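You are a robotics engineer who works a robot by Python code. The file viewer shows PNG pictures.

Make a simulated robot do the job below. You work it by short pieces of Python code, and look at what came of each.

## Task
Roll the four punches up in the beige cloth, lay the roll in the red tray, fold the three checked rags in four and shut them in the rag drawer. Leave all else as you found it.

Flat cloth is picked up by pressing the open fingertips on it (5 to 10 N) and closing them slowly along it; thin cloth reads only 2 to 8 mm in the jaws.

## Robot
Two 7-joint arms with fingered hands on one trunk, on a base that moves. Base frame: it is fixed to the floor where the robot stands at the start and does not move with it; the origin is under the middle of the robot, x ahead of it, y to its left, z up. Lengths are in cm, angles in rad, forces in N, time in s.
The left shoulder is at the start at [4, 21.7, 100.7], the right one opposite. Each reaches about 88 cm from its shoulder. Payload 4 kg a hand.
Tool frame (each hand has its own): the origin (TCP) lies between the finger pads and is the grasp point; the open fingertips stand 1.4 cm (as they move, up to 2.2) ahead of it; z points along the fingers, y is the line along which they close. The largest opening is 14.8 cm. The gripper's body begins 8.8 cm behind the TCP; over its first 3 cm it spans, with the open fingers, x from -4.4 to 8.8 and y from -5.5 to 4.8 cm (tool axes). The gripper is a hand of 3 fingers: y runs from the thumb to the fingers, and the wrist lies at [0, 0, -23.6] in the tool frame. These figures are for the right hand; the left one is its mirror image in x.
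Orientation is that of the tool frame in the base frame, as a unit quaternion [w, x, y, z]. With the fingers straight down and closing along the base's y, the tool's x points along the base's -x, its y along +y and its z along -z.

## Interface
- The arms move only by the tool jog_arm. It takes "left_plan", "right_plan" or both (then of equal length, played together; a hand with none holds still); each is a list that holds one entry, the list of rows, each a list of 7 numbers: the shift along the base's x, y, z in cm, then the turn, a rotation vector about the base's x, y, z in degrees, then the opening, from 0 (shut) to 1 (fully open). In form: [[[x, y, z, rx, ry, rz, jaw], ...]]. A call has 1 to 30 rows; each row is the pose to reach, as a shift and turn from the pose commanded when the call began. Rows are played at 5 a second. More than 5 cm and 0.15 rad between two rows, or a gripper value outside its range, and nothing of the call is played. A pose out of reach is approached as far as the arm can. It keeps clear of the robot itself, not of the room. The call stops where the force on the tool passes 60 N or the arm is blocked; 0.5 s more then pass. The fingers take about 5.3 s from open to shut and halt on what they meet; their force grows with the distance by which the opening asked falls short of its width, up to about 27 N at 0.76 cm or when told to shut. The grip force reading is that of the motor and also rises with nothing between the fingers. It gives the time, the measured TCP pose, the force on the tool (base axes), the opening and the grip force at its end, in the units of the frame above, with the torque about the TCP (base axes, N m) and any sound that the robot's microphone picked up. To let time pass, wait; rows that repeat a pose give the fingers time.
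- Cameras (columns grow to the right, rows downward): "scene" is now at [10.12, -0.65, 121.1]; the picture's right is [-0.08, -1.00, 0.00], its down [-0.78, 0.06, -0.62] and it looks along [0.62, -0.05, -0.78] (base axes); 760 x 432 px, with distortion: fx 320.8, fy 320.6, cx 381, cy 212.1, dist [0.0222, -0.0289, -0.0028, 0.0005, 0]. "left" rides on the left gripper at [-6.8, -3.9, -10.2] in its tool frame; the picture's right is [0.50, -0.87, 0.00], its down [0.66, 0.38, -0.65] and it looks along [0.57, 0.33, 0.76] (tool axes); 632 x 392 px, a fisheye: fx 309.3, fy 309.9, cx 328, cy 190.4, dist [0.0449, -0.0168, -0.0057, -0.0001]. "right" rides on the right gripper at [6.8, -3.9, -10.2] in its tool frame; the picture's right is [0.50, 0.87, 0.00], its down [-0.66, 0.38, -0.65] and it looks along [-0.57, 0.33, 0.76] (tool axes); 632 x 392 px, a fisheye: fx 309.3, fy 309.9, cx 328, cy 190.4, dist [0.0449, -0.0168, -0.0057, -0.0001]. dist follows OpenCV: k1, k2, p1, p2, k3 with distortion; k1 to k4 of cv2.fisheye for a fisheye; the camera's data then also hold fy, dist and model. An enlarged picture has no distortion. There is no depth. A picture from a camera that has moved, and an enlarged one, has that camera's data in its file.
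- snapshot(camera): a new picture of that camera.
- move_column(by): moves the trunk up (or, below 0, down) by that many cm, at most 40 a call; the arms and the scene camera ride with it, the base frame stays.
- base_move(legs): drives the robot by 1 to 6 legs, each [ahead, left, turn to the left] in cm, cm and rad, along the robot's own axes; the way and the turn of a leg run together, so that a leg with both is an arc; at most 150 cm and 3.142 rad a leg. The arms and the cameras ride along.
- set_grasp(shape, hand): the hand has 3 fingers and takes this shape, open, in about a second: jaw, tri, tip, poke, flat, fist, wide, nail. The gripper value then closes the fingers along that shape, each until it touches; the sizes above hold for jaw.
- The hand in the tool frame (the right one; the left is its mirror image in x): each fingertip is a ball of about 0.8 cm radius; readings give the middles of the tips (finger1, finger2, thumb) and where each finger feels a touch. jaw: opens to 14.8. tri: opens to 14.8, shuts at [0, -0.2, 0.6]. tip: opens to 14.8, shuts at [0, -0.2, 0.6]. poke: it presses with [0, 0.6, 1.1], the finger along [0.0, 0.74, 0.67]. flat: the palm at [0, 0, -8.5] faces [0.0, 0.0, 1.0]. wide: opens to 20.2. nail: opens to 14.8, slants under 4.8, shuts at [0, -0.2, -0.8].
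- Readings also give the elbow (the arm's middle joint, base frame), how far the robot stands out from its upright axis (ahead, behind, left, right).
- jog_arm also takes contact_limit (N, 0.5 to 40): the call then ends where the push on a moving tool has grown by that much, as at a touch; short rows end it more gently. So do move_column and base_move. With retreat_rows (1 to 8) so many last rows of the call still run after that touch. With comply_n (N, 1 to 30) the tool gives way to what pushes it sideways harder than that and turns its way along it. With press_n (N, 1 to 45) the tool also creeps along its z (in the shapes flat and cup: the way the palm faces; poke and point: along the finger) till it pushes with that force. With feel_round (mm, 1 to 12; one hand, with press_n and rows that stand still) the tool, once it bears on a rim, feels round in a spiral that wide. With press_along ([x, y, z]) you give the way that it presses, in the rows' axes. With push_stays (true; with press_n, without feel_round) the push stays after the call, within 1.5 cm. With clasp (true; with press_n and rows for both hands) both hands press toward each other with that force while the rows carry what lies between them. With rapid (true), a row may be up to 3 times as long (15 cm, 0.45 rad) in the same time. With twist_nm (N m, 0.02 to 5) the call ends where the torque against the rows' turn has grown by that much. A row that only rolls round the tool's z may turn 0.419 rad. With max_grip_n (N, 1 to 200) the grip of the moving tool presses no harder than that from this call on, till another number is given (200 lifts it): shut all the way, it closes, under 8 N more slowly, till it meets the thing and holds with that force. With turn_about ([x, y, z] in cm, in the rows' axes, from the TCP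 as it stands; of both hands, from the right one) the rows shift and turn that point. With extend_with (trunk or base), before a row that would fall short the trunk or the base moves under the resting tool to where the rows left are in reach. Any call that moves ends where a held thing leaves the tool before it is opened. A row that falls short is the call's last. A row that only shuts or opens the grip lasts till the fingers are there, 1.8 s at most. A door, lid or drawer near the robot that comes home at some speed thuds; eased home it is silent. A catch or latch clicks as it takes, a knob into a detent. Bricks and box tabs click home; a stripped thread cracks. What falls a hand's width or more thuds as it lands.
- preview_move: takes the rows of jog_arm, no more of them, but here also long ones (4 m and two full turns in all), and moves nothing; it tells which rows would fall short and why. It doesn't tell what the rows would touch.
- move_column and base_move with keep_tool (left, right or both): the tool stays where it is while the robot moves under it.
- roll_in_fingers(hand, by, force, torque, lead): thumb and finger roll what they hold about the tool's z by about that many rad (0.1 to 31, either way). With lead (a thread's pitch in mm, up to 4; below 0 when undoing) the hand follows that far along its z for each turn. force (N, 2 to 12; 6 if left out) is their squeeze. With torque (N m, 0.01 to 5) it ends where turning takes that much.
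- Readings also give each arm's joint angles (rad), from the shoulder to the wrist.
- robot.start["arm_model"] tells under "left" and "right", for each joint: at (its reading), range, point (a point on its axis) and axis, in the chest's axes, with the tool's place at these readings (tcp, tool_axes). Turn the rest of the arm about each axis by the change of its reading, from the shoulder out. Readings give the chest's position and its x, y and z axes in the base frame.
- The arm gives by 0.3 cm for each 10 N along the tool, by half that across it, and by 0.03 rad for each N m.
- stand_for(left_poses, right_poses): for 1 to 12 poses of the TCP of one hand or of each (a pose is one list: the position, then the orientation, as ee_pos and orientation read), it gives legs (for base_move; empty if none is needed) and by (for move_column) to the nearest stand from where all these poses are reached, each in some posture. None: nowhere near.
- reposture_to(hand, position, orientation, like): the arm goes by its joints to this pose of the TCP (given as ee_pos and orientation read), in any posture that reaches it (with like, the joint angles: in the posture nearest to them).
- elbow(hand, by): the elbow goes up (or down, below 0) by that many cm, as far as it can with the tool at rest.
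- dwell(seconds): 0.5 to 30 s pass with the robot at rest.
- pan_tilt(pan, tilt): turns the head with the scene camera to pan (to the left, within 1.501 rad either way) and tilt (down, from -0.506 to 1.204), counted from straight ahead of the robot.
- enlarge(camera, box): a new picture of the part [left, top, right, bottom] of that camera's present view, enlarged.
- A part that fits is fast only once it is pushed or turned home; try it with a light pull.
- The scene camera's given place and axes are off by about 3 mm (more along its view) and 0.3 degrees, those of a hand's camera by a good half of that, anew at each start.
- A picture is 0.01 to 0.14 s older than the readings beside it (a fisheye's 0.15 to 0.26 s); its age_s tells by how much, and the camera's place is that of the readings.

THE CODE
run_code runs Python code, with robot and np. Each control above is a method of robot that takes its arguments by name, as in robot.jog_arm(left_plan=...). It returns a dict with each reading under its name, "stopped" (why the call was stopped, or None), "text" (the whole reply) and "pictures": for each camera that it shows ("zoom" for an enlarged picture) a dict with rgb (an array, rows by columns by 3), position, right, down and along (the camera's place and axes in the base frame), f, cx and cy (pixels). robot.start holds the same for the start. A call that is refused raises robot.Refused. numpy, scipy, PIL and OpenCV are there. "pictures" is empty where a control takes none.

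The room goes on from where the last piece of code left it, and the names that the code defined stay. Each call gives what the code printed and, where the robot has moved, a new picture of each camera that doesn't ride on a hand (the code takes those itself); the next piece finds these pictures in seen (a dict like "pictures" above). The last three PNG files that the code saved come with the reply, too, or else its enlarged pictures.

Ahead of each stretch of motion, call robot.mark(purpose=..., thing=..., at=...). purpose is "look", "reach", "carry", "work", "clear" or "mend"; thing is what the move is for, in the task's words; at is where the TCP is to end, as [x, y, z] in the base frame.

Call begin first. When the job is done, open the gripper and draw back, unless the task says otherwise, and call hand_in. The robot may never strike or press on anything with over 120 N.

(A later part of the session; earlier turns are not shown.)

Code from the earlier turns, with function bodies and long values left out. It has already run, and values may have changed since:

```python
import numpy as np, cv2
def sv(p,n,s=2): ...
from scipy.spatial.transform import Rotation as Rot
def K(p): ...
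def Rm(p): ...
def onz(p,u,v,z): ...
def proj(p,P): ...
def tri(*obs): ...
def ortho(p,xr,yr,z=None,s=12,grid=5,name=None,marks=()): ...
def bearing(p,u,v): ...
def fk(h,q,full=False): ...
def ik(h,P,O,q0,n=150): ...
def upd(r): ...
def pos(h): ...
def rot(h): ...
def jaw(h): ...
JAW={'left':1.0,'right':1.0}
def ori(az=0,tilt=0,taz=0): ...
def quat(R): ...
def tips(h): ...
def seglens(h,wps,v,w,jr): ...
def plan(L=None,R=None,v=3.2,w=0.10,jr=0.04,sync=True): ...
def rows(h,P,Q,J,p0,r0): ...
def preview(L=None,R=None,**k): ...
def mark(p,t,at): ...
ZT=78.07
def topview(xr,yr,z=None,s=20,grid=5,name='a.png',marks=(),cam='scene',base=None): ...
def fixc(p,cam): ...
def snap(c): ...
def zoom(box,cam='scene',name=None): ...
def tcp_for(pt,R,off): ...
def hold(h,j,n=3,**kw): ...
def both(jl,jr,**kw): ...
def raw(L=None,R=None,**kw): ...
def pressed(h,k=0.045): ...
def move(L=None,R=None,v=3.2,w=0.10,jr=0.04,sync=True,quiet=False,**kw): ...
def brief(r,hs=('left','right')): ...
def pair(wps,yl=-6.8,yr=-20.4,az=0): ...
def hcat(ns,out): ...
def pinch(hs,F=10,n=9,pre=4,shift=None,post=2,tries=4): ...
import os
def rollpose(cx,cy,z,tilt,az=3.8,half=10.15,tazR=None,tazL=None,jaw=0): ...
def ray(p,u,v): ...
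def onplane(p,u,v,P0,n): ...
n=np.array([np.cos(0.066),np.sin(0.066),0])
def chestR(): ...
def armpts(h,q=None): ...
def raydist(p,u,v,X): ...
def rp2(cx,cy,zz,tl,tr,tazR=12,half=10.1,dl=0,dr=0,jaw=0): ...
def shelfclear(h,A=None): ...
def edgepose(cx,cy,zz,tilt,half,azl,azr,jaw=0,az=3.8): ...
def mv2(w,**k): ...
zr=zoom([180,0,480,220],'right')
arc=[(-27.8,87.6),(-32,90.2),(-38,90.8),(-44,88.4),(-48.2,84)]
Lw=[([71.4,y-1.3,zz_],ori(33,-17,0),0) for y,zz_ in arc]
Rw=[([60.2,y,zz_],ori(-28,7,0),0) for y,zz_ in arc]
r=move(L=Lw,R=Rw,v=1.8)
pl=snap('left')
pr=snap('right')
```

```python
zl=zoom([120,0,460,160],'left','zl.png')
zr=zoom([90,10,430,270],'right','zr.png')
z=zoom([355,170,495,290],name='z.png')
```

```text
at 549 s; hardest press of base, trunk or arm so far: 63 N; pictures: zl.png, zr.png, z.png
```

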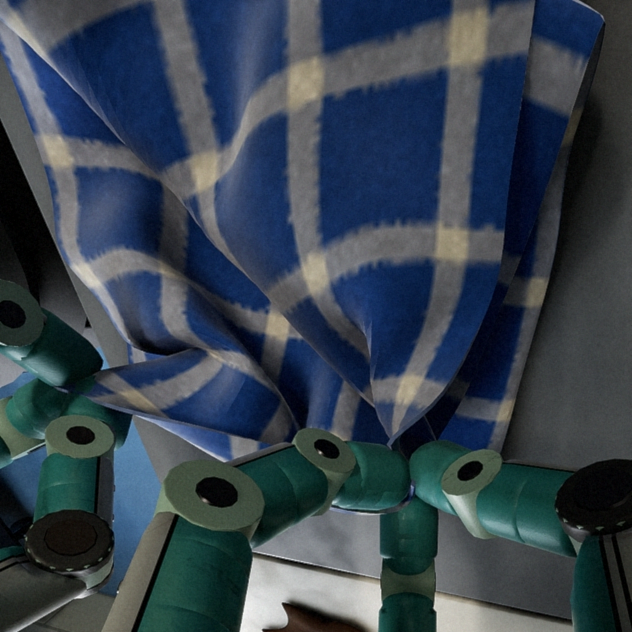

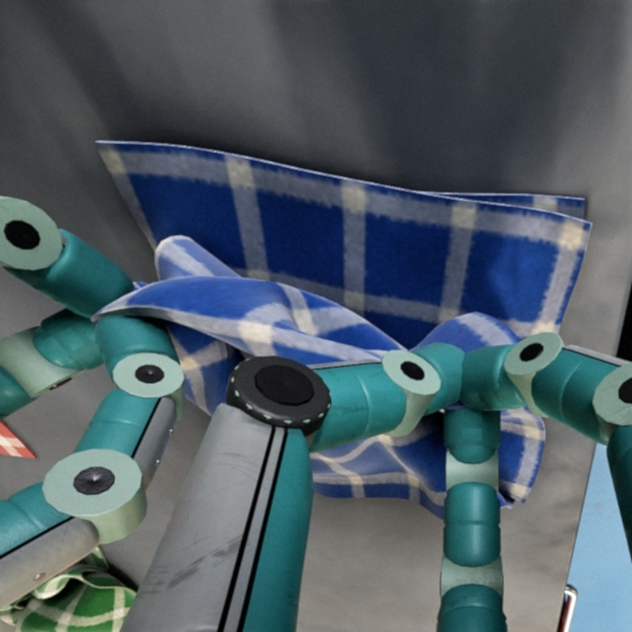

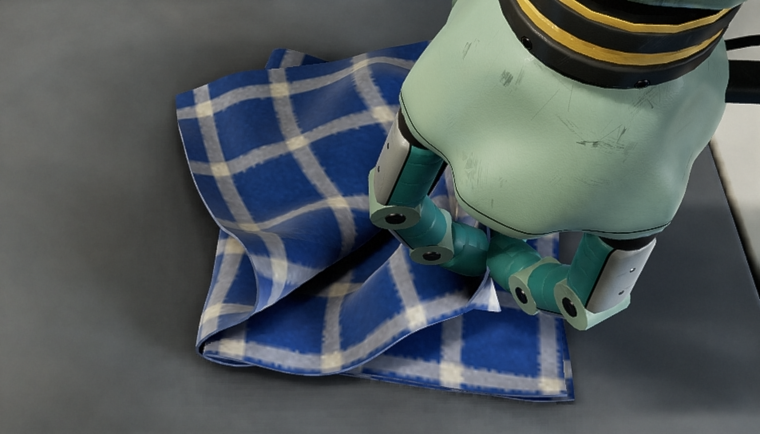

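```python
Lw=[([71.4,-42,88.5],ori(33,-17,0),0),([71.4,-35.0,90.0],ori(33,-17,0),0)]
Rw=[([60.3,-40.3,89],ori(-28,7,0),0),([60.3,-32.7,90.8],ori(-28,7,0),0)]
mark('mend','blue checked rag',[71.4,-35,90])
r=move(L=Lw,R=Rw,v=2.0,quiet=True)
Lw=[([71.4,-41.2,85],ori(33,-15,0),0),([71.4,-47.4,80.4],ori(33,-12,0),0)]
Rw=[([60.3,-40.3,85.3],ori(-28,8,0),0),([60.2,-47.8,80.4],ori(-28,10,0),0)]
mark('work','blue checked rag',[71.4,-47.4,80.4])
r=move(L=Lw,R=Rw,v=1.8)
pl=snap('left'); pr=snap('right')
sv(pl,'l.png',1.5); sv(pr,'r.png',1.5)
zz,_=topview((52,80),(-62,-16),ZT+0.5,18,2,'d.png')
```

```text
hardest press of base, trunk or arm so far: 63 N | stops so far: 2
l t 554.3 pos [71.41, -47.43, 80.5] F [-2.7, 1.3, 1.7] w 1.8 g 26.4 tipz [80.63 80.34 80.05]
r t 554.3 pos [60.08, -47.75, 80.43] F [3.1, 0.0, 0.4] w 1.28 g 27.8 tipz [80.42 80.23 80.28]
at 554 s; hardest press of base, trunk or arm so far: 63 N; pictures: scene, l.png, r.png, d.png
```

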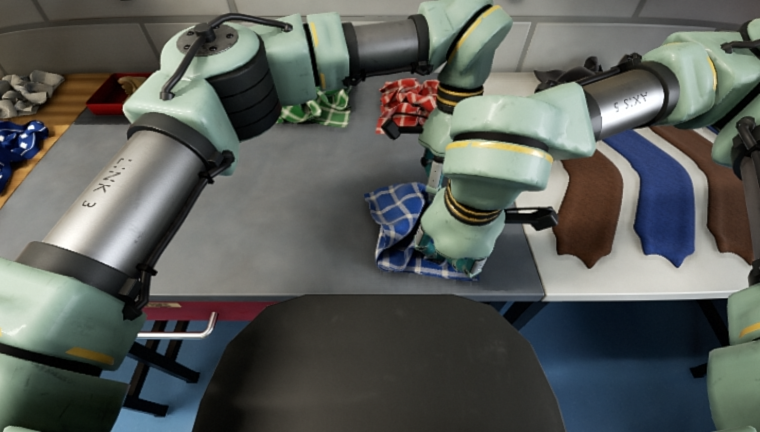

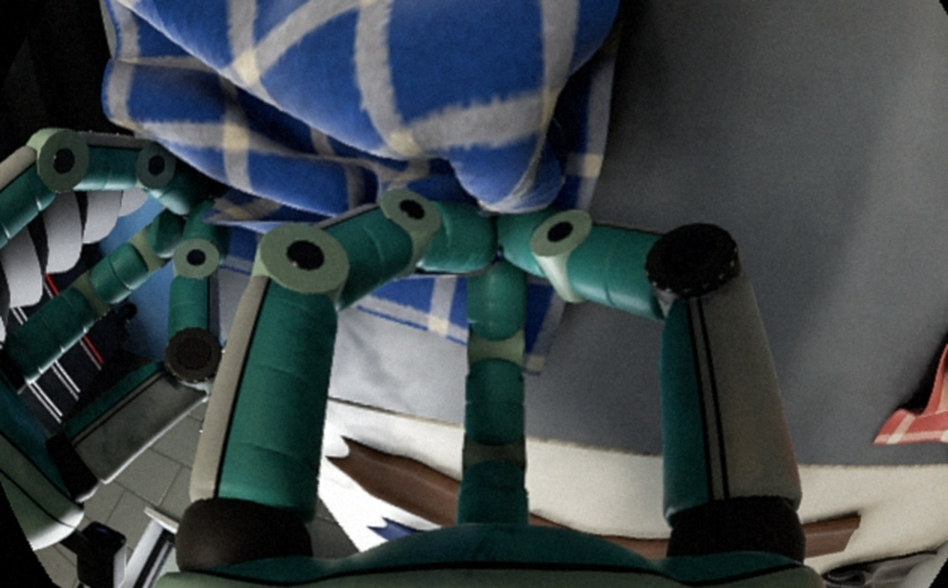

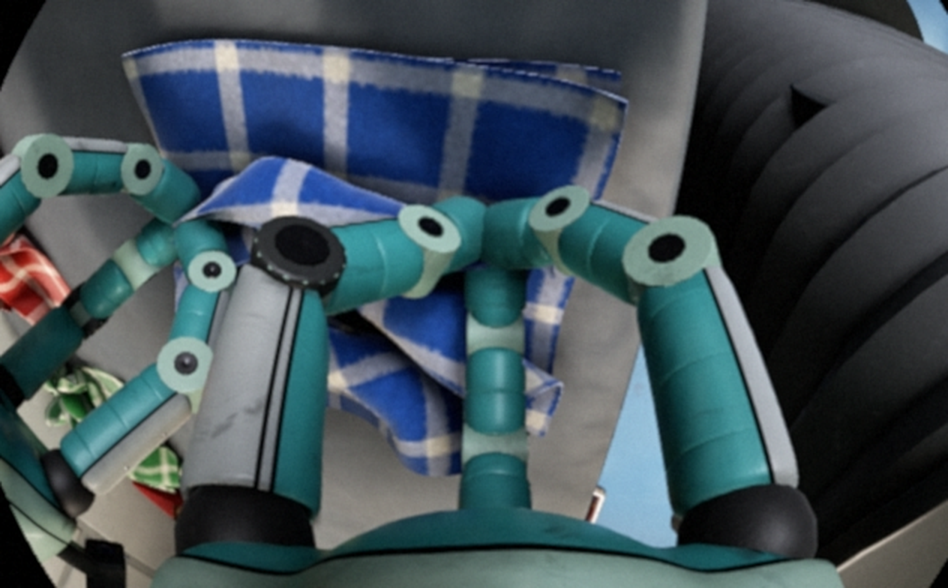

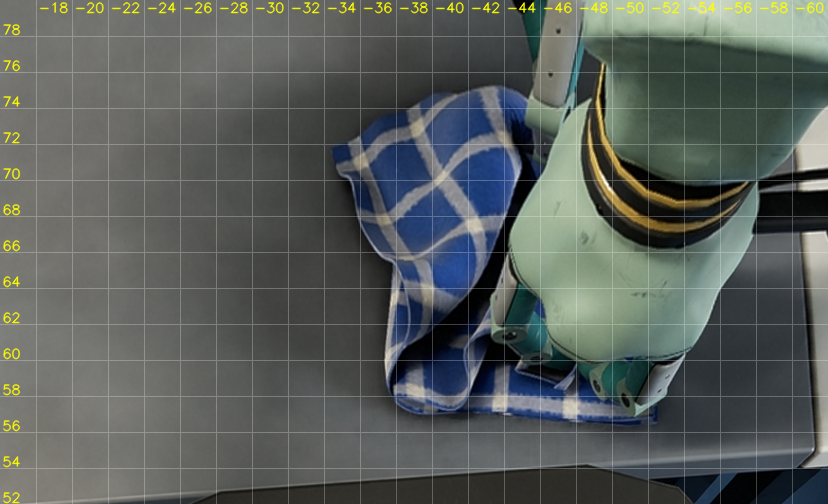

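```python
zl=zoom([60,0,470,130],'left')
zl2=zoom([330,0,470,100],'left','zl.png')
ortho(zl,(54,80),(-56,-30),ZT+0.6,26,2,'d.png');
z=zoom([355,170,495,290],name='z.png')
```

```text
at 554 s; hardest press of base, trunk or arm so far: 63 N; pictures: zl.png, d.png, z.png
```

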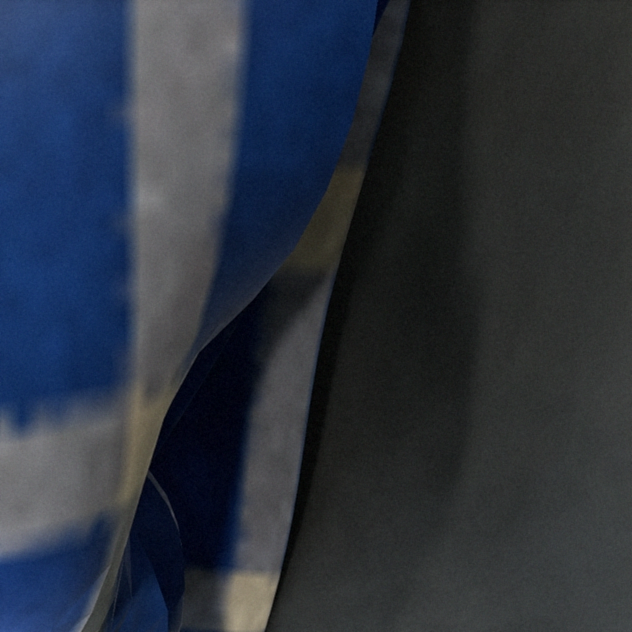

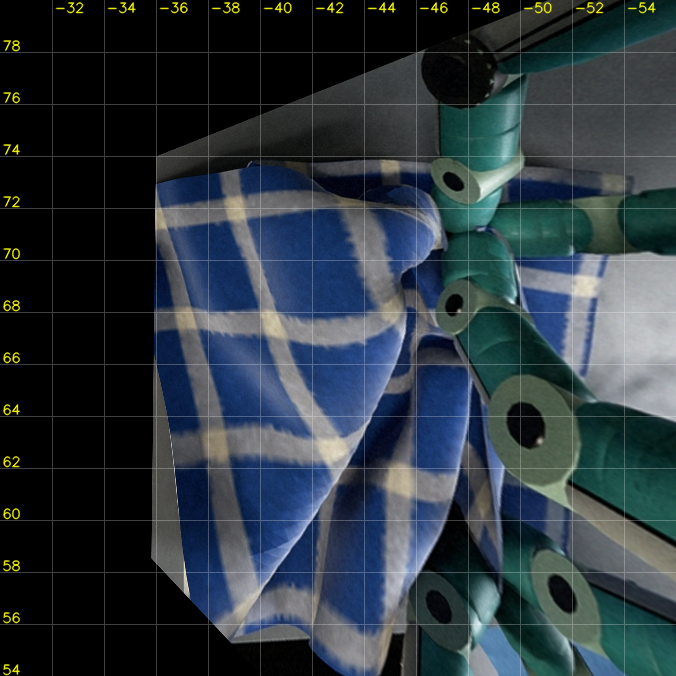

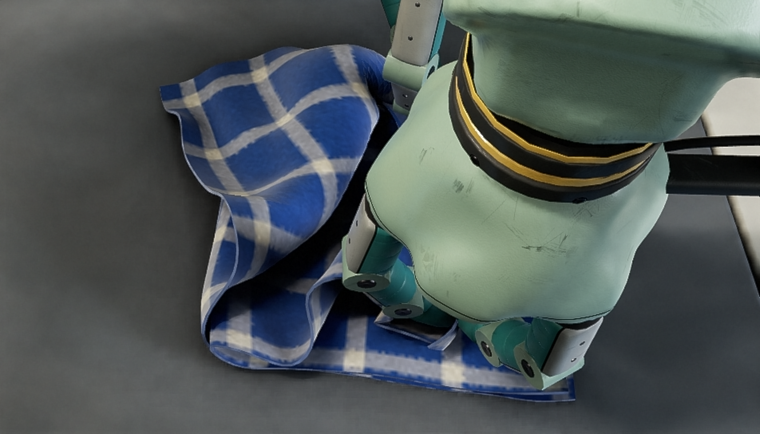

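```python
Lw=[([71.4,-42,86],ori(33,-15,0),0),([71.4,-35,88.5],ori(33,-15,0),0),([71.4,-27,82.5],ori(33,-15,0),0)]
Rw=[([60.3,-41.5,86.3],ori(-28,8,0),0),([60.3,-34,89],ori(-28,8,0),0),([60.3,-25.5,82.5],ori(-28,8,0),0)]
mark('mend','blue checked rag',[71.4,-27,82.5])
r=move(L=Lw,R=Rw,v=2.2,quiet=True)
JAW['left']=JAW['right']=0.11
mark('reach','blue checked rag',[71.4,-47,85])
r=move(L=[([71.4,-26.5,82.8],ori(33,-15,0),0.24,4),([71.4,-30,87],ori(30,-13,0),0.28),([72,-47,86],ori(15,-10,0),0.3)],
       R=[([60.3,-25,82.8],ori(-28,8,0),0.24,4),([60,-29,87],ori(-25,8,0),0.28),([59.5,-48.5,86],ori(-13,6,0),0.32)],v=2.8)
pl=snap('left'); pr=snap('right')
zr=zoom([60,0,470,230],'right')
ortho(zr,(52,80),(-60,-42),ZT+0.3,24,2,'a.png');
ortho(pl,(52,80),(-60,-20),ZT+0.3,24,2,'b.png');
```

```text
hardest press of base, trunk or arm so far: 63 N | stops so far: 2
l t 561.7 pos [71.93, -47.08, 86.02] F [0.1, 0.4, 0.5] w 4.4 g 0.1 tipz [85.74 85.6  84.92]
r t 561.7 pos [59.43, -48.56, 85.94] F [0.5, 0.8, 0.5] w 4.6 g 0.1 tipz [85.14 85.21 85.66]
at 562 s; hardest press of base, trunk or arm so far: 63 N; pictures: scene, a.png, b.png
```

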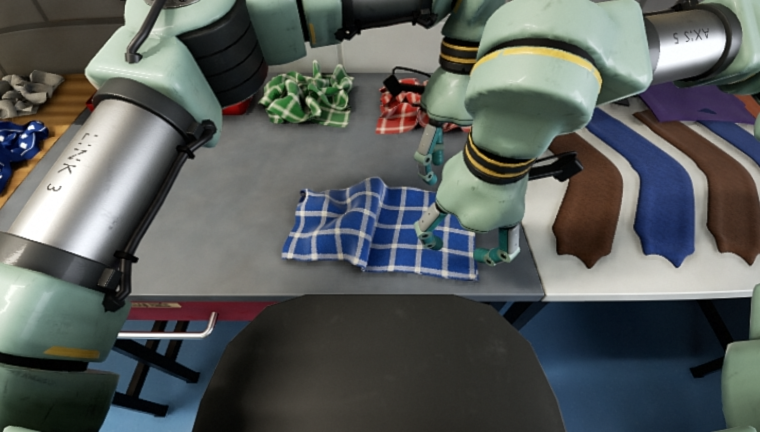

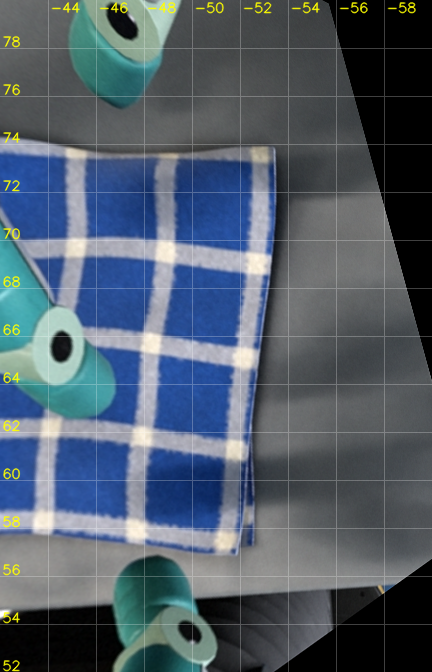

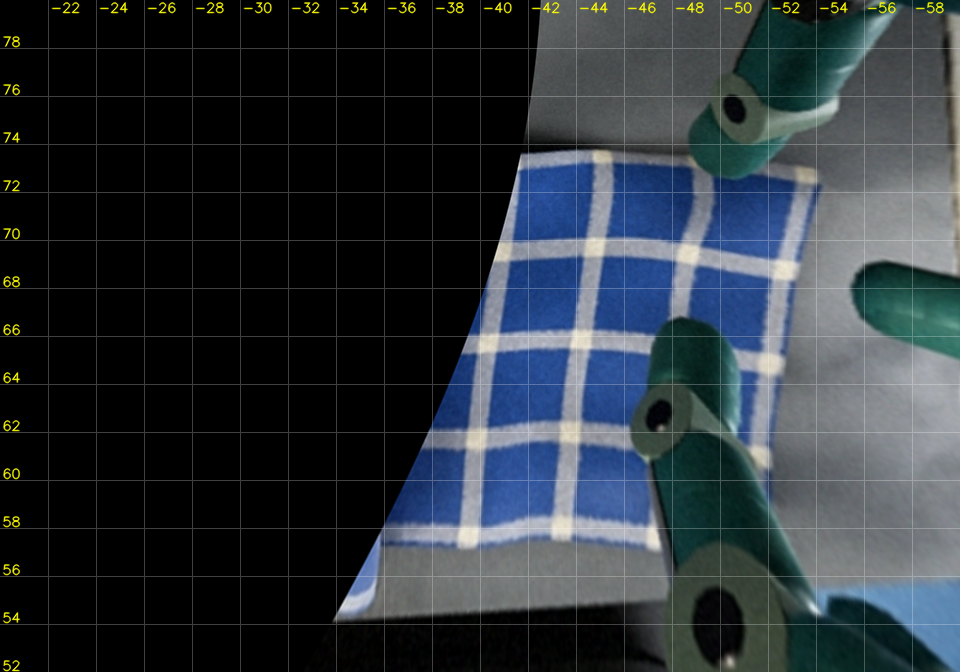

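```python
mark('reach','blue checked rag',[71.2,-50,79.75])
r=move(L=[([71.2,-49.8,82.5],ori(0,-2,0),0.29),([71.2,-50.0,79.75],ori(-4),0.29,3)],R=[([59,-48.6,84],ori(-15,12,0),0.34),([59.3,-48.6,82.5],ori(-15,14,0),0.34,3)],v=1.5)
mark('work','blue checked rag',[71.2,-50,79.3])
r=pinch(['left'],n=10)
mark('reach','blue checked rag',[60.7,-48.7,79.8])
r=move(L=[([71.3,-50.0,80.2],ori(-4,-16,20),0,3),([71.3,-50.0,80.3],ori(-4,-18,20),0,2)],R=[([60.5,-48.7,81.3],ori(-15,4,0),0.34,3),([60.7,-48.7,79.8],ori(-15),0.34,2)],v=1.5)
print(shelfclear('left'))
pr=snap('right');sv(pr,'r.png',1.5)
tr=[tuple(t[:2]) for t in tips('right')];print(tr)
ortho(pr,(52,80),(-60,-42),ZT+0.3,24,2,'a.png',tr);
```

```text
right hand out of reach, approached as far as the arm can: row 6 (row 6: joint 4 at its end (1 is at the shoulder); short by 0.4 cm and 0.017 rad) | hardest press of base, trunk or arm so far: 63 N | stops so far: 2
l t 563.8 pos [71.2, -49.89, 80.44] F [-0.3, 0.3, 0.0] w 4.31 g 0.1 tipz [79.82 79.87 79.78]
r t 563.8 pos [59.16, -48.49, 83.3] F [0.2, -0.1, 0.6] w 4.8 g 0.1 tipz [82.25 82.46 83.4 ]
left_touch: [-, -, [0.0, -1.12, 1.19]] | hardest press of base, trunk or arm so far: 63 N | stops so far: 2
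l t 569.6 pos [71.32, -49.9, 79.26] F [1.3, 1.0, 8.9] w 1.76 g 27.3 tipz [79.08 79.14 78.98]
left [[-0.76, 0.33, 0.18], [0.7, 0.36, 0.12], [0.02, -1.06, 0.28]]
hardest press of base, trunk or arm so far: 63 N | stops so far: 2
l t 571.2 pos [71.31, -49.95, 80.33] F [-0.5, 0.7, 0.8] w 1.72 g 27.4 tipz [80.13 80.38 79.76]
r t 571.2 pos [60.68, -48.74, 79.81] F [0.4, 0.6, 1.2] w 4.8 g 0.2 tipz [79.25 79.14 79.22]
[34.6, 8.8]
[(np.float64(58.43236376876249), np.float64(-51.039252001032274)), (np.float64(59.720473645989834), np.float64(-45.597611824745385)), (np.float64(63.8329691097832), np.float64(-49.61465435805925))]
at 571 s; hardest press of base, trunk or arm so far: 63 N; pictures: scene, r.png, a.png
```

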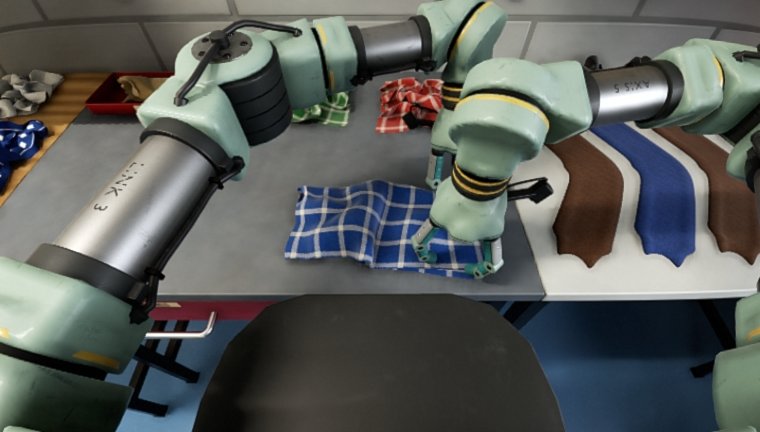

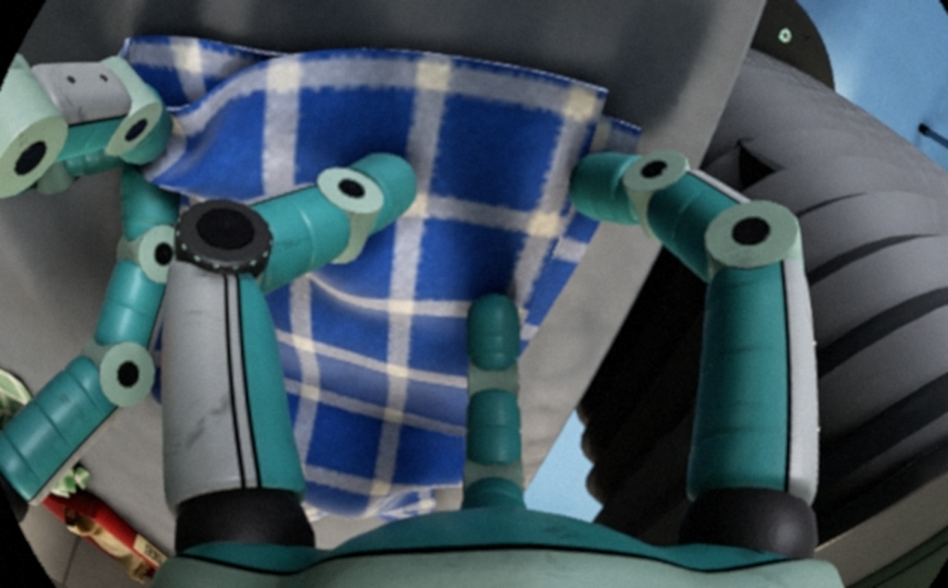

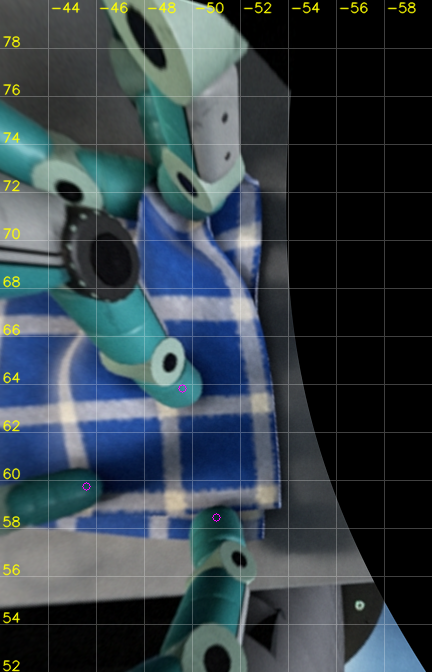

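```python
mark('work','blue checked rag',[60.8,-49.7,79.3])
r=move(R=[([60.8,-49.7,79.8],ori(-15),0.36,2)],v=1.5,quiet=True)
r=pinch(['right'],n=12)
r=move(L=[([71.2,-49.2,84.5],ori(-4,-16,20),0)],R=[([60.9,-48.9,84.5],ori(-15,3,0),0)],v=1.3)
pl=snap('left'); pr=snap('right')
sv(pl,'l.png',1.5); sv(pr,'r.png',1.5)
z=zoom([385,190,535,300],name='z.png')
```

```text
hardest press of base, trunk or arm so far: 63 N | stops so far: 2
r t 577.9 pos [60.93, -49.63, 79.2] F [3.2, 1.6, 10.9] w 2.16 g 27.4 tipz [79.08 79.17 78.99]
right [[0.92, 0.31, 0.11], [-0.76, 0.45, 0.03], [-0.04, -1.13, 0.22]]
hardest press of base, trunk or arm so far: 63 N | stops so far: 2
l t 579.8 pos [71.19, -49.21, 84.54] F [-0.1, 0.9, 0.6] w 1.72 g 26.7 tipz [84.33 84.57 84.01]
r t 579.8 pos [60.77, -48.96, 84.6] F [0.7, 1.1, -0.1] w 2.09 g 27.3 tipz [84.47 84.36 84.43]
at 581 s; hardest press of base, trunk or arm so far: 63 N; pictures: scene, l.png, r.png, z.png
```

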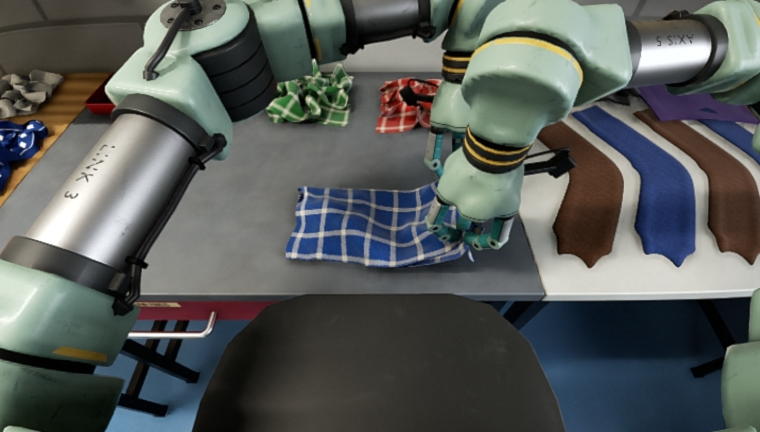

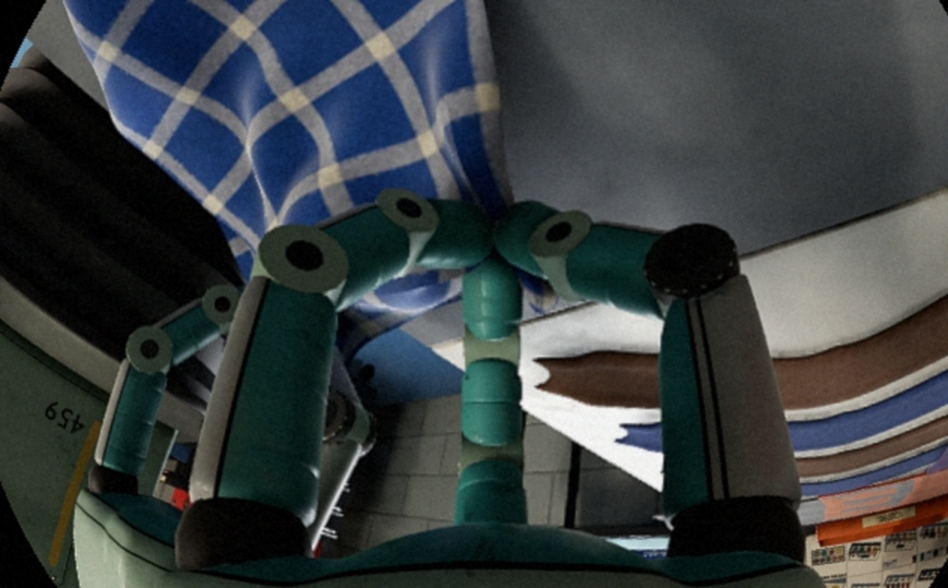

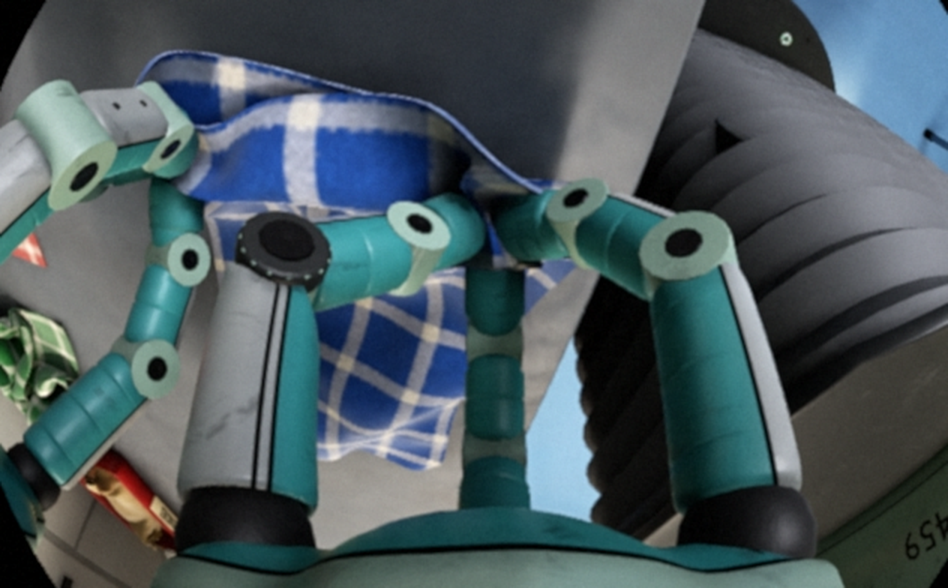

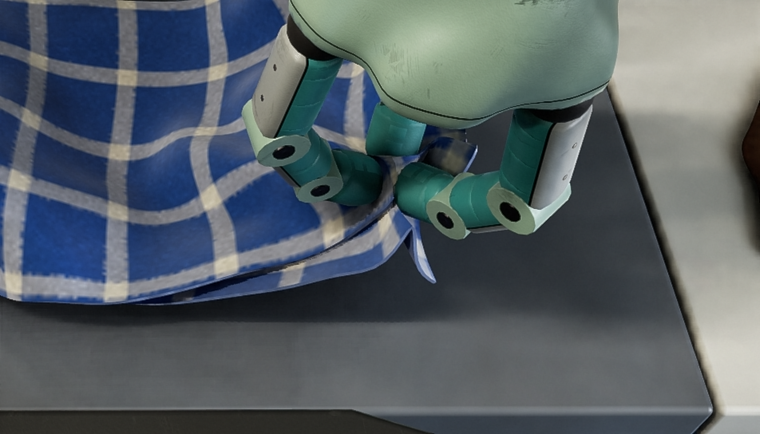

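```python
def twopose(c,phi,T,half,azl,azr,leanl,leanr,jaw=0):
    "phi: azimuth of the line from right to left hand; leans about that line's normal; T: forward tilt"
    c=np.array(c,float);u=np.array([np.cos(np.radians(phi)),np.sin(np.radians(phi)),0])
    Rt=Rot.from_rotvec(np.array([np.sin(0.066),-np.cos(0.066),0])*np.radians(T))*Rot.from_euler('z',phi,degrees=True)
    return (c+half*u,Rt*ori(azl,leanl,0),jaw),(c-half*u,Rt*ori(azr,leanr,0),jaw)
w=[twopose([67,-47,92],15,5,5.2,-4,-15,-14,5),twopose([70,-45.5,102],55,20,5.2,-4,-15,-12,8),twopose([74,-45.2,111],93.8,35,5.2,-4,-15,-10,10)]
w2=[twopose([77,-45,108.5],93.8,35,5.2,-4,-15,-10,10),twopose([58,-46.3,92],93.8,0,5.2,-4,-15,-10,10),twopose([73,-45.3,80],93.8,0,5.2,-4,-15,-10,10)]
r=preview(L=[a[0] for a in w+w2],R=[a[1] for a in w+w2])
assert 'every row is in reach' in r['text']
mark('work','blue checked rag',list(w[-1][0][0].round(1)))
r=mv2(w,v=2.4,w=0.11) if False else move(L=[a[0] for a in w],R=[a[1] for a in w],v=2.4,w=0.11)
print(shelfclear('left'),shelfclear('right'))
pl=snap('left'); pr=snap('right')
sv(pl,'l.png',1.5); sv(pr,'r.png',1.5)
```

```text
33 rows: every row is in reach
left fingertips at the last pose, as now bent (base frame): [[71.9, -40.4, 79.8], [73.4, -40.4, 79.9], [72.7, -39.2, 79.5]]
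right fingertips at the last pose, as now bent (base frame): [[74.2, -50.9, 79.8], [72.5, -50.7, 79.7], [73.6, -49.3, 80.0]]
hardest press of base, trunk or arm so far: 63 N | stops so far: 2
l t 586.8 pos [73.67, -39.99, 111.01] F [0.8, 0.9, -4.4] w 1.67 g 26.5 tipz [110.46 111.37 110.69]
r t 586.8 pos [74.36, -50.4, 110.97] F [-0.8, -0.5, 1.0] w 1.96 g 26.8 tipz [111.23 110.28 111.08]
[25.4, 25.0] [65.0, 15.1]
at 587 s; hardest press of base, trunk or arm so far: 63 N; pictures: scene, l.png, r.png
```

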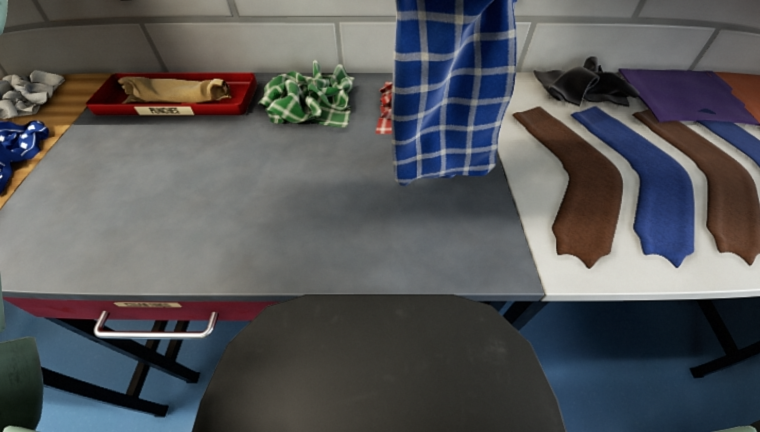

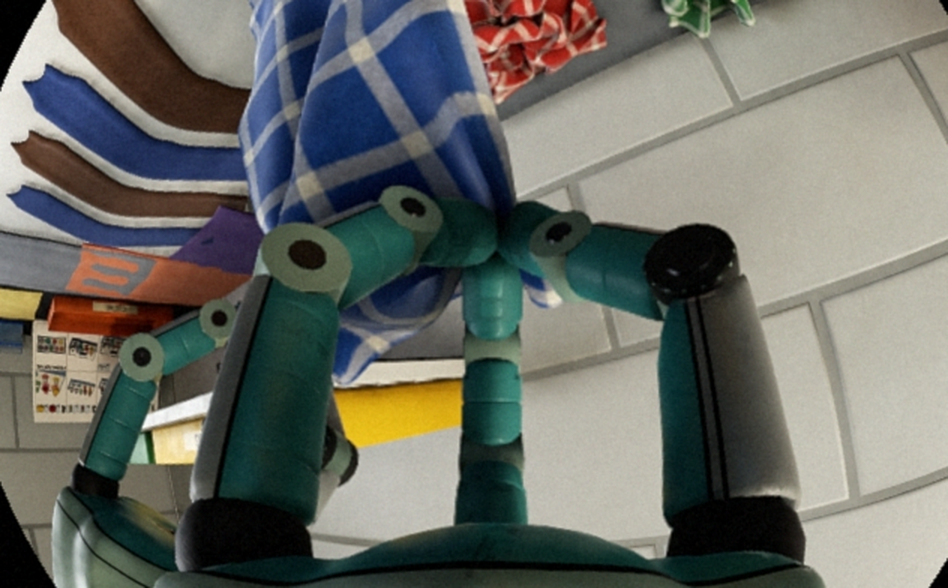

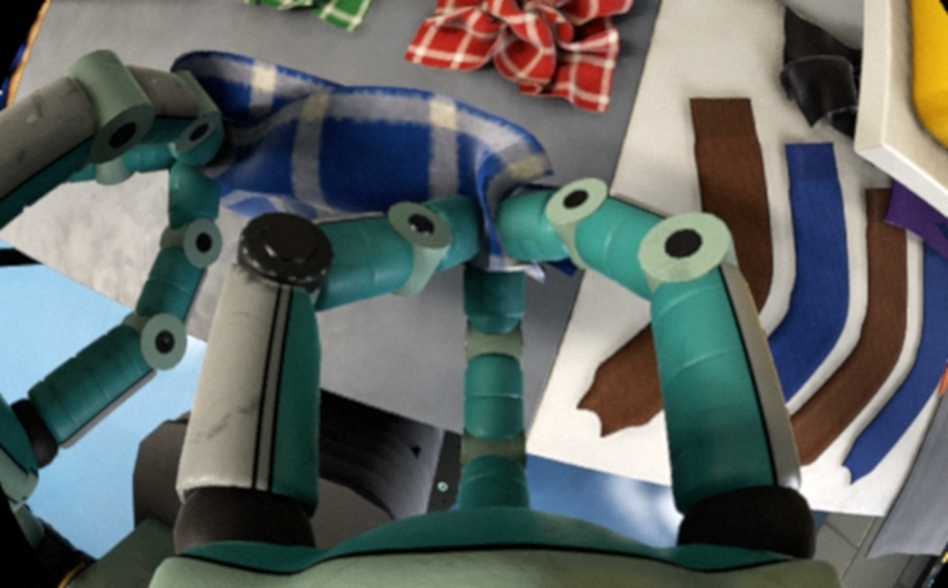

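```python
z=zoom([370,90,540,210],name='z.png')
ps=snap('scene')
for uv in [(397,183),(445,178),(494,170)]:
    print([onplane(ps,*uv,[x,-45,0],n).round(1) for x in (71,73,75)])
```

```text
[array([ 70.7, -40.1,  83. ]), array([ 72.7, -40.1,  80.8]), array([ 74.7, -40.1,  78.7])]
[array([ 71.2, -47.6,  84.1]), array([ 73.2, -48. ,  82.1]), array([ 75.2, -48.4,  80. ])]
[array([ 71.6, -54.8,  85.9]), array([ 73.7, -55.6,  83.9]), array([ 75.8, -56.5,  82. ])]
at 590 s; hardest press of base, trunk or arm so far: 63 N; pictures: z.png
```

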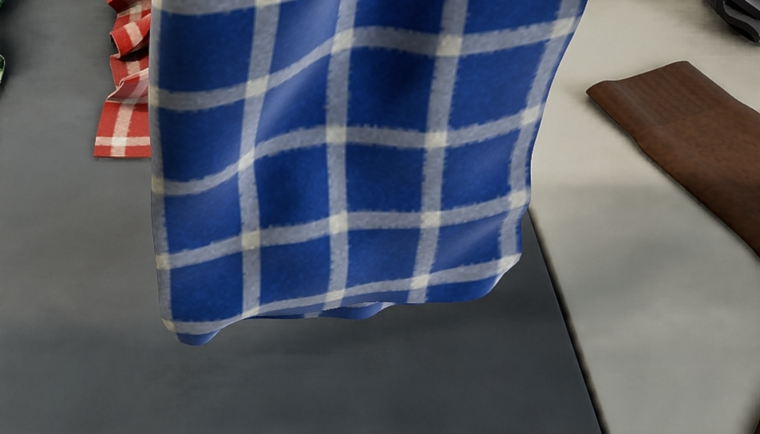

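```python
P=lambda c,T,jaw=0,half=5.2: twopose(c,93.8,T,half,-4,-15,-10,10,jaw)
w=[P([78,-43.5,110],35),P([75,-43.7,106],30),P([66.5,-44.3,98.5],15),P([58,-44.8,92.3],0)]
mark('work','blue checked rag',list(w[-1][0][0].round(1)))
r=mv2(w,v=2.0)
pl=snap('left'); pr=snap('right')
sv(pl,'l.png',1.5); sv(pr,'r.png',1.5)
ortho(pr,(54,84),(-60,-34),ZT+0.3,22,2,'a.png');
```

```text
hardest press of base, trunk or arm so far: 63 N | stops so far: 2
l t 593.4 pos [57.65, -39.58, 92.31] F [0.3, 0.3, -1.0] w 1.67 g 26.7 tipz [92.23 92.24 91.85]
r t 593.4 pos [58.39, -49.98, 92.36] F [0.9, 1.5, 0.7] w 1.94 g 26.8 tipz [92.15 92.08 92.3 ]
at 594 s; hardest press of base, trunk or arm so far: 63 N; pictures: scene, l.png, r.png, a.png
```

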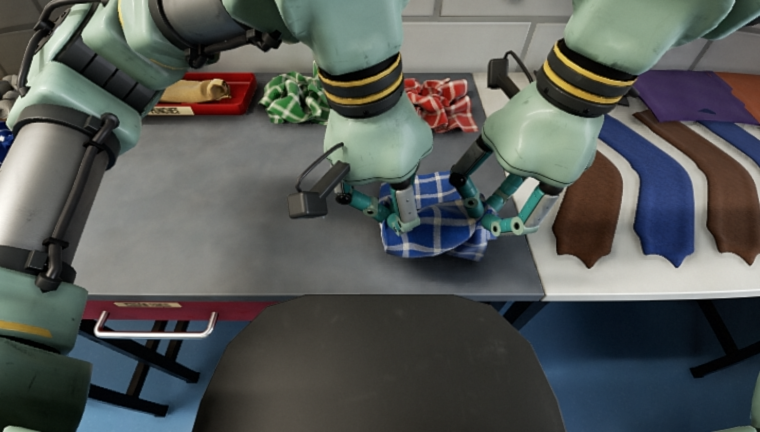

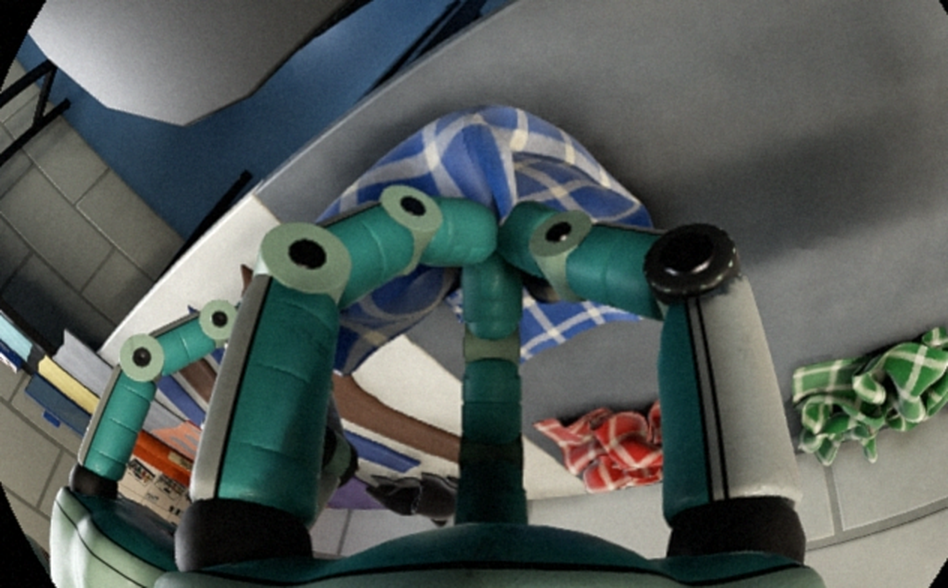

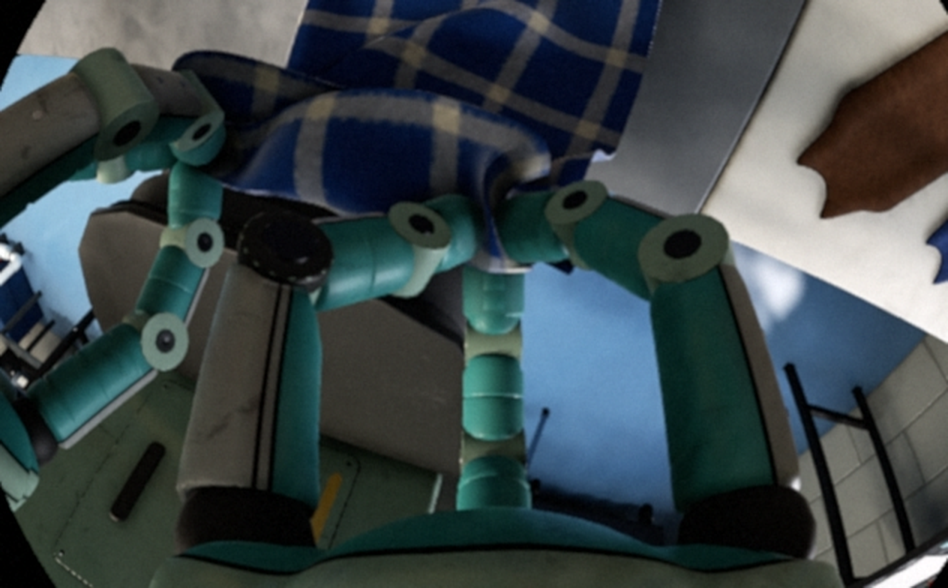

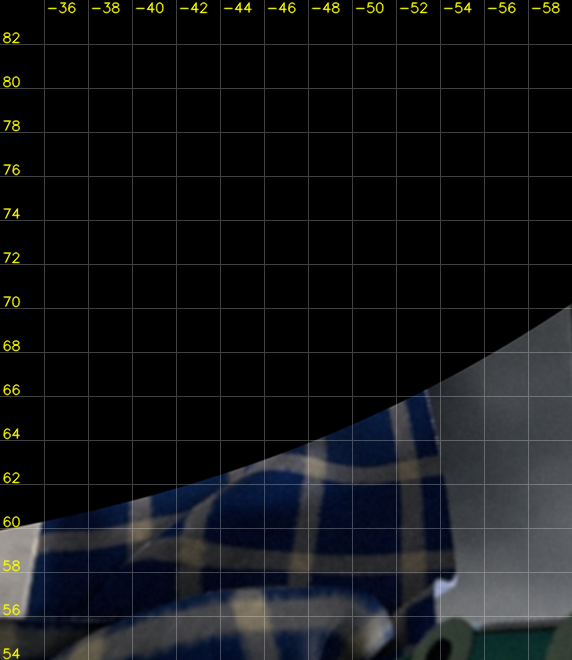

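```python
zl=zoom([320,120,480,260],'left')
ortho(zl,(60,84),(-58,-32),ZT+0.3,22,2,'a.png');
topview((54,84),(-58,-32),ZT+0.3,22,2,'b.png');
hcat(['a.png','b.png'],'c.png'); os.remove('a.png'); os.remove('b.png')
```

```text
at 596 s; hardest press of base, trunk or arm so far: 63 N; pictures: c.png
```

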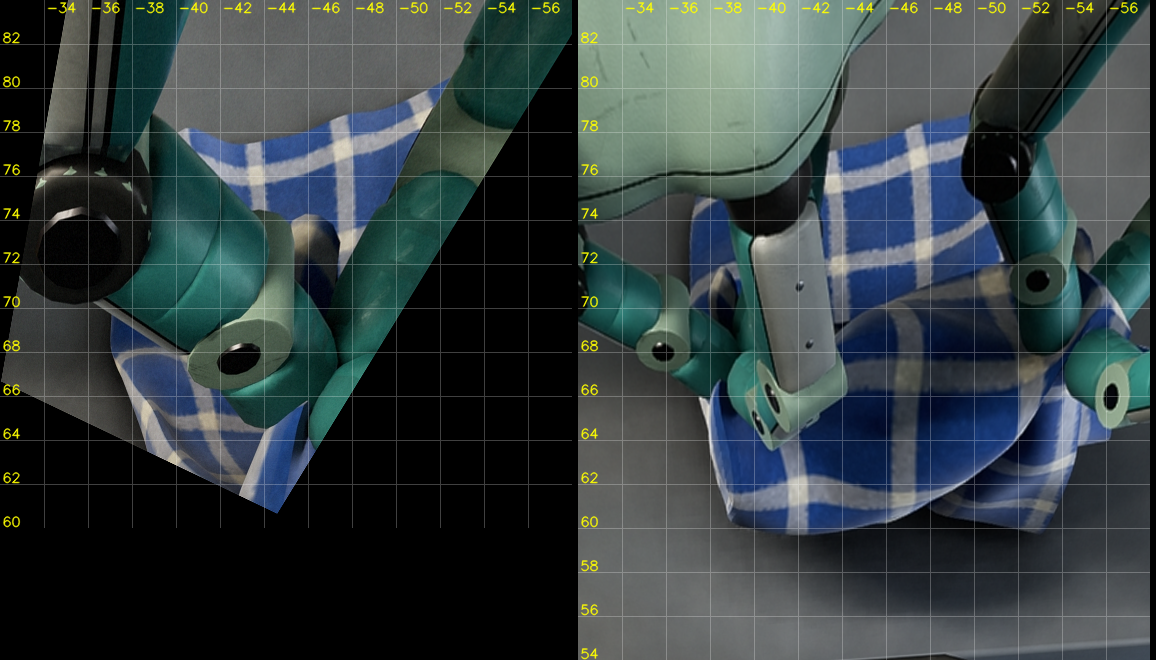

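```python
Q=lambda c,phi,T=0,jaw=0,half=5.2,ll=-10,lr=10: twopose(c,phi,T,half,-4,-15,ll,lr,jaw)
w=[Q([62,-45.2,91.2],95),Q([67.3,-45.1,86],97),Q([72.6,-44.7,80.7],98)]
mark('work','blue checked rag',list(w[-1][0][0].round(1)))
r=mv2(w,v=1.8)
pl=snap('left'); pr=snap('right')
sv(pl,'a.png',1); sv(pr,'b.png',1);hcat(['a.png','b.png'],'c.png'); os.remove('a.png'); os.remove('b.png')
topview((54,84),(-60,-30),ZT+0.5,22,2,'d.png');
ortho(pr,(66,86),(-58,-34),ZT+0.3,22,2,'e.png');
```

```text
hardest press of base, trunk or arm so far: 63 N | stops so far: 2
l t 599.1 pos [71.82, -39.55, 80.63] F [-0.1, 0.4, -1.0] w 1.67 g 27.0 tipz [80.55 80.57 80.17]
r t 599.1 pos [73.27, -49.86, 80.64] F [0.0, 1.1, 0.2] w 1.94 g 26.7 tipz [80.43 80.36 80.57]
at 599 s; hardest press of base, trunk or arm so far: 63 N; pictures: scene, c.png, d.png, e.png
```

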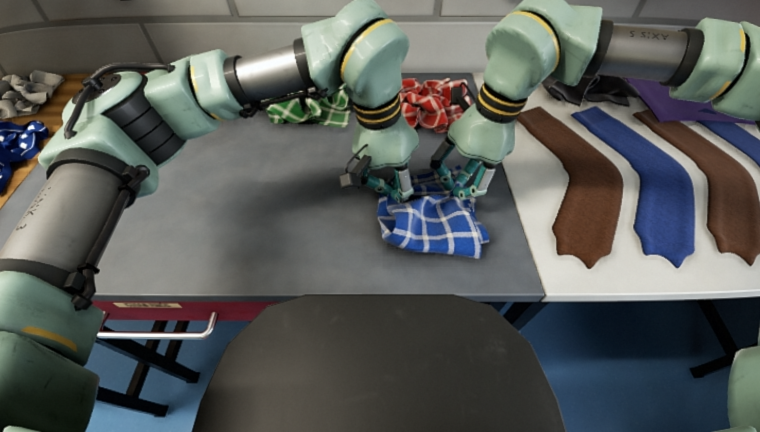

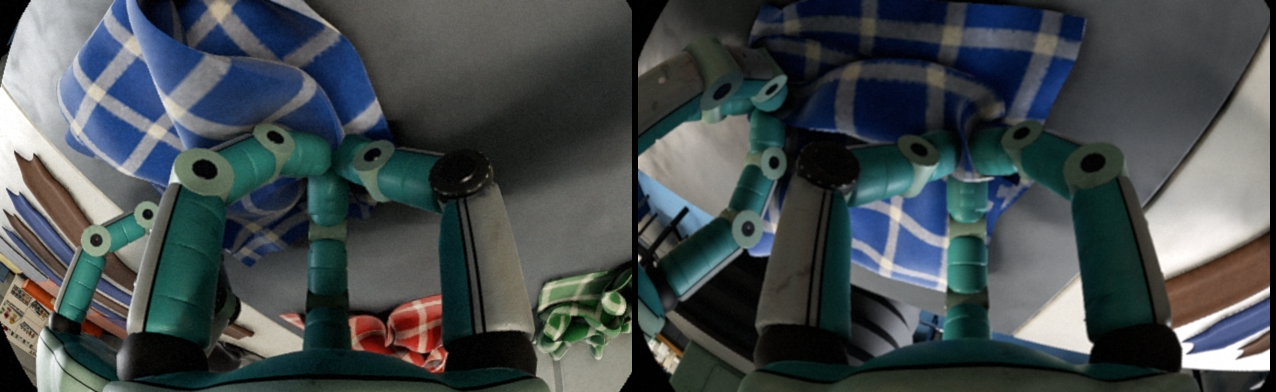

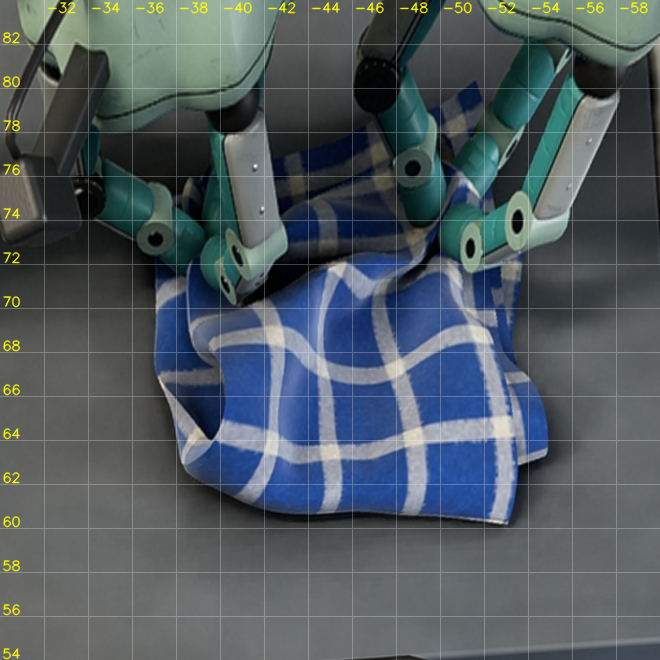

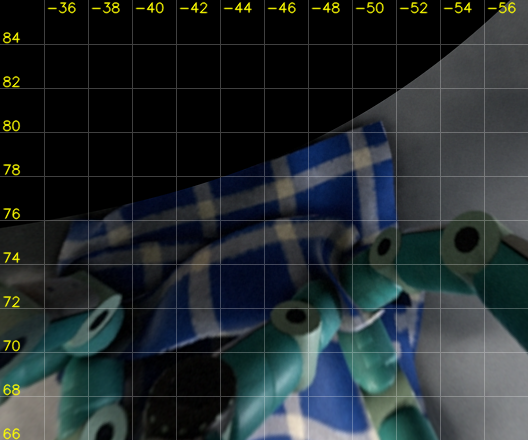

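```python
def spread(h,j0=0.13,j1=0.42,F=3,shift=(0,0,0)):
    hs=[h] if isinstance(h,str) else h
    nn=int(np.ceil((j1-j0)/0.035));a={}
    for k in hs:
        s=np.array(shift[k] if isinstance(shift,dict) else shift,float)
        a['L' if k=='left' else 'R']=[[*(s*i/nn),0,0,0,j0+(j1-j0)*i/nn] for i in range(nn+1)]+[[*s,0,0,0,j1]]
    r=raw(**a,press_n=F)
    for k in hs: pressed(k)
    return r
mark('work','blue checked rag',[76,-49.0,79.8])
r=move(L=[([72.9,-39.2,80.3],ori(98,-17,98),0,4)],R=[([76.0,-49.2,79.85],ori(88),0,4)],v=1.0)
mark('clear','blue checked rag',[76.5,-52,85])
r=spread('right',0.13,0.40,shift=(0.4,0,0))
r=move(L=[([72.9,-39.2,80.2],ori(98,-10,98),0,3),([73.0,-39.2,79.8],ori(98),0,2)],R=[([76,-50.5,83.5],ori(85,10,98),0.38,3),([74,-53,86],ori(70,16,60),0.34,2)],v=1.8)
r=spread('left',0.12,0.36,shift=(0.3,0,0))
r=move(L=[([73.5,-38,83],ori(95),0.36,2),([78,-33,87],ori(70,8,0),0.3)],v=2.5)
print(shelfclear('right'))
pl=snap('left'); pr=snap('right')
sv(pl,'a.png',1); sv(pr,'b.png',1);hcat(['a.png','b.png'],'c.png'); os.remove('a.png'); os.remove('b.png')
topview((54,84),(-60,-30),ZT+0.7,22,2,'d.png');
```

```text
hardest press of base, trunk or arm so far: 63 N | stops so far: 2
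l t 600.5 pos [72.92, -39.16, 80.35] F [0.5, 0.3, -1.3] w 1.67 g 27.4 tipz [80.32 80.3  79.77]
r t 600.5 pos [75.93, -49.14, 80.01] F [-0.8, 1.8, 2.8] w 1.94 g 26.7 tipz [79.88 79.78 79.8 ]
hardest press of base, trunk or arm so far: 63 N | stops so far: 2
r t 603.8 pos [76.41, -49.16, 79.7] F [0.4, 0.5, 0.3] w 4.58 g 4.2 tipz [79.59 79.48 79.37]
hardest press of base, trunk or arm so far: 63 N | stops so far: 2
l t 605.9 pos [73.03, -39.26, 79.8] F [0.2, 0.7, 0.7] w 1.67 g 27.1 tipz [79.63 79.68 79.52]
r t 605.9 pos [74.06, -53.02, 86.07] F [0.4, 1.0, 0.6] w 4.97 g 0.0 tipz [85.23 84.9  86.36]
hardest press of base, trunk or arm so far: 63 N | stops so far: 2
l t 609.1 pos [73.27, -39.31, 79.96] F [-0.7, 1.1, 3.2] w 5.5 g 0.1 tipz [79.32 79.37 79.3 ]
hardest press of base, trunk or arm so far: 63 N | stops so far: 2
l t 611.2 pos [78.03, -32.96, 86.97] F [0.0, 0.3, -1.0] w 4.38 g 0.0 tipz [85.96 86.74 86.52]
[67.1, 6.2]
at 611 s; hardest press of base, trunk or arm so far: 63 N; pictures: scene, c.png, d.png
```

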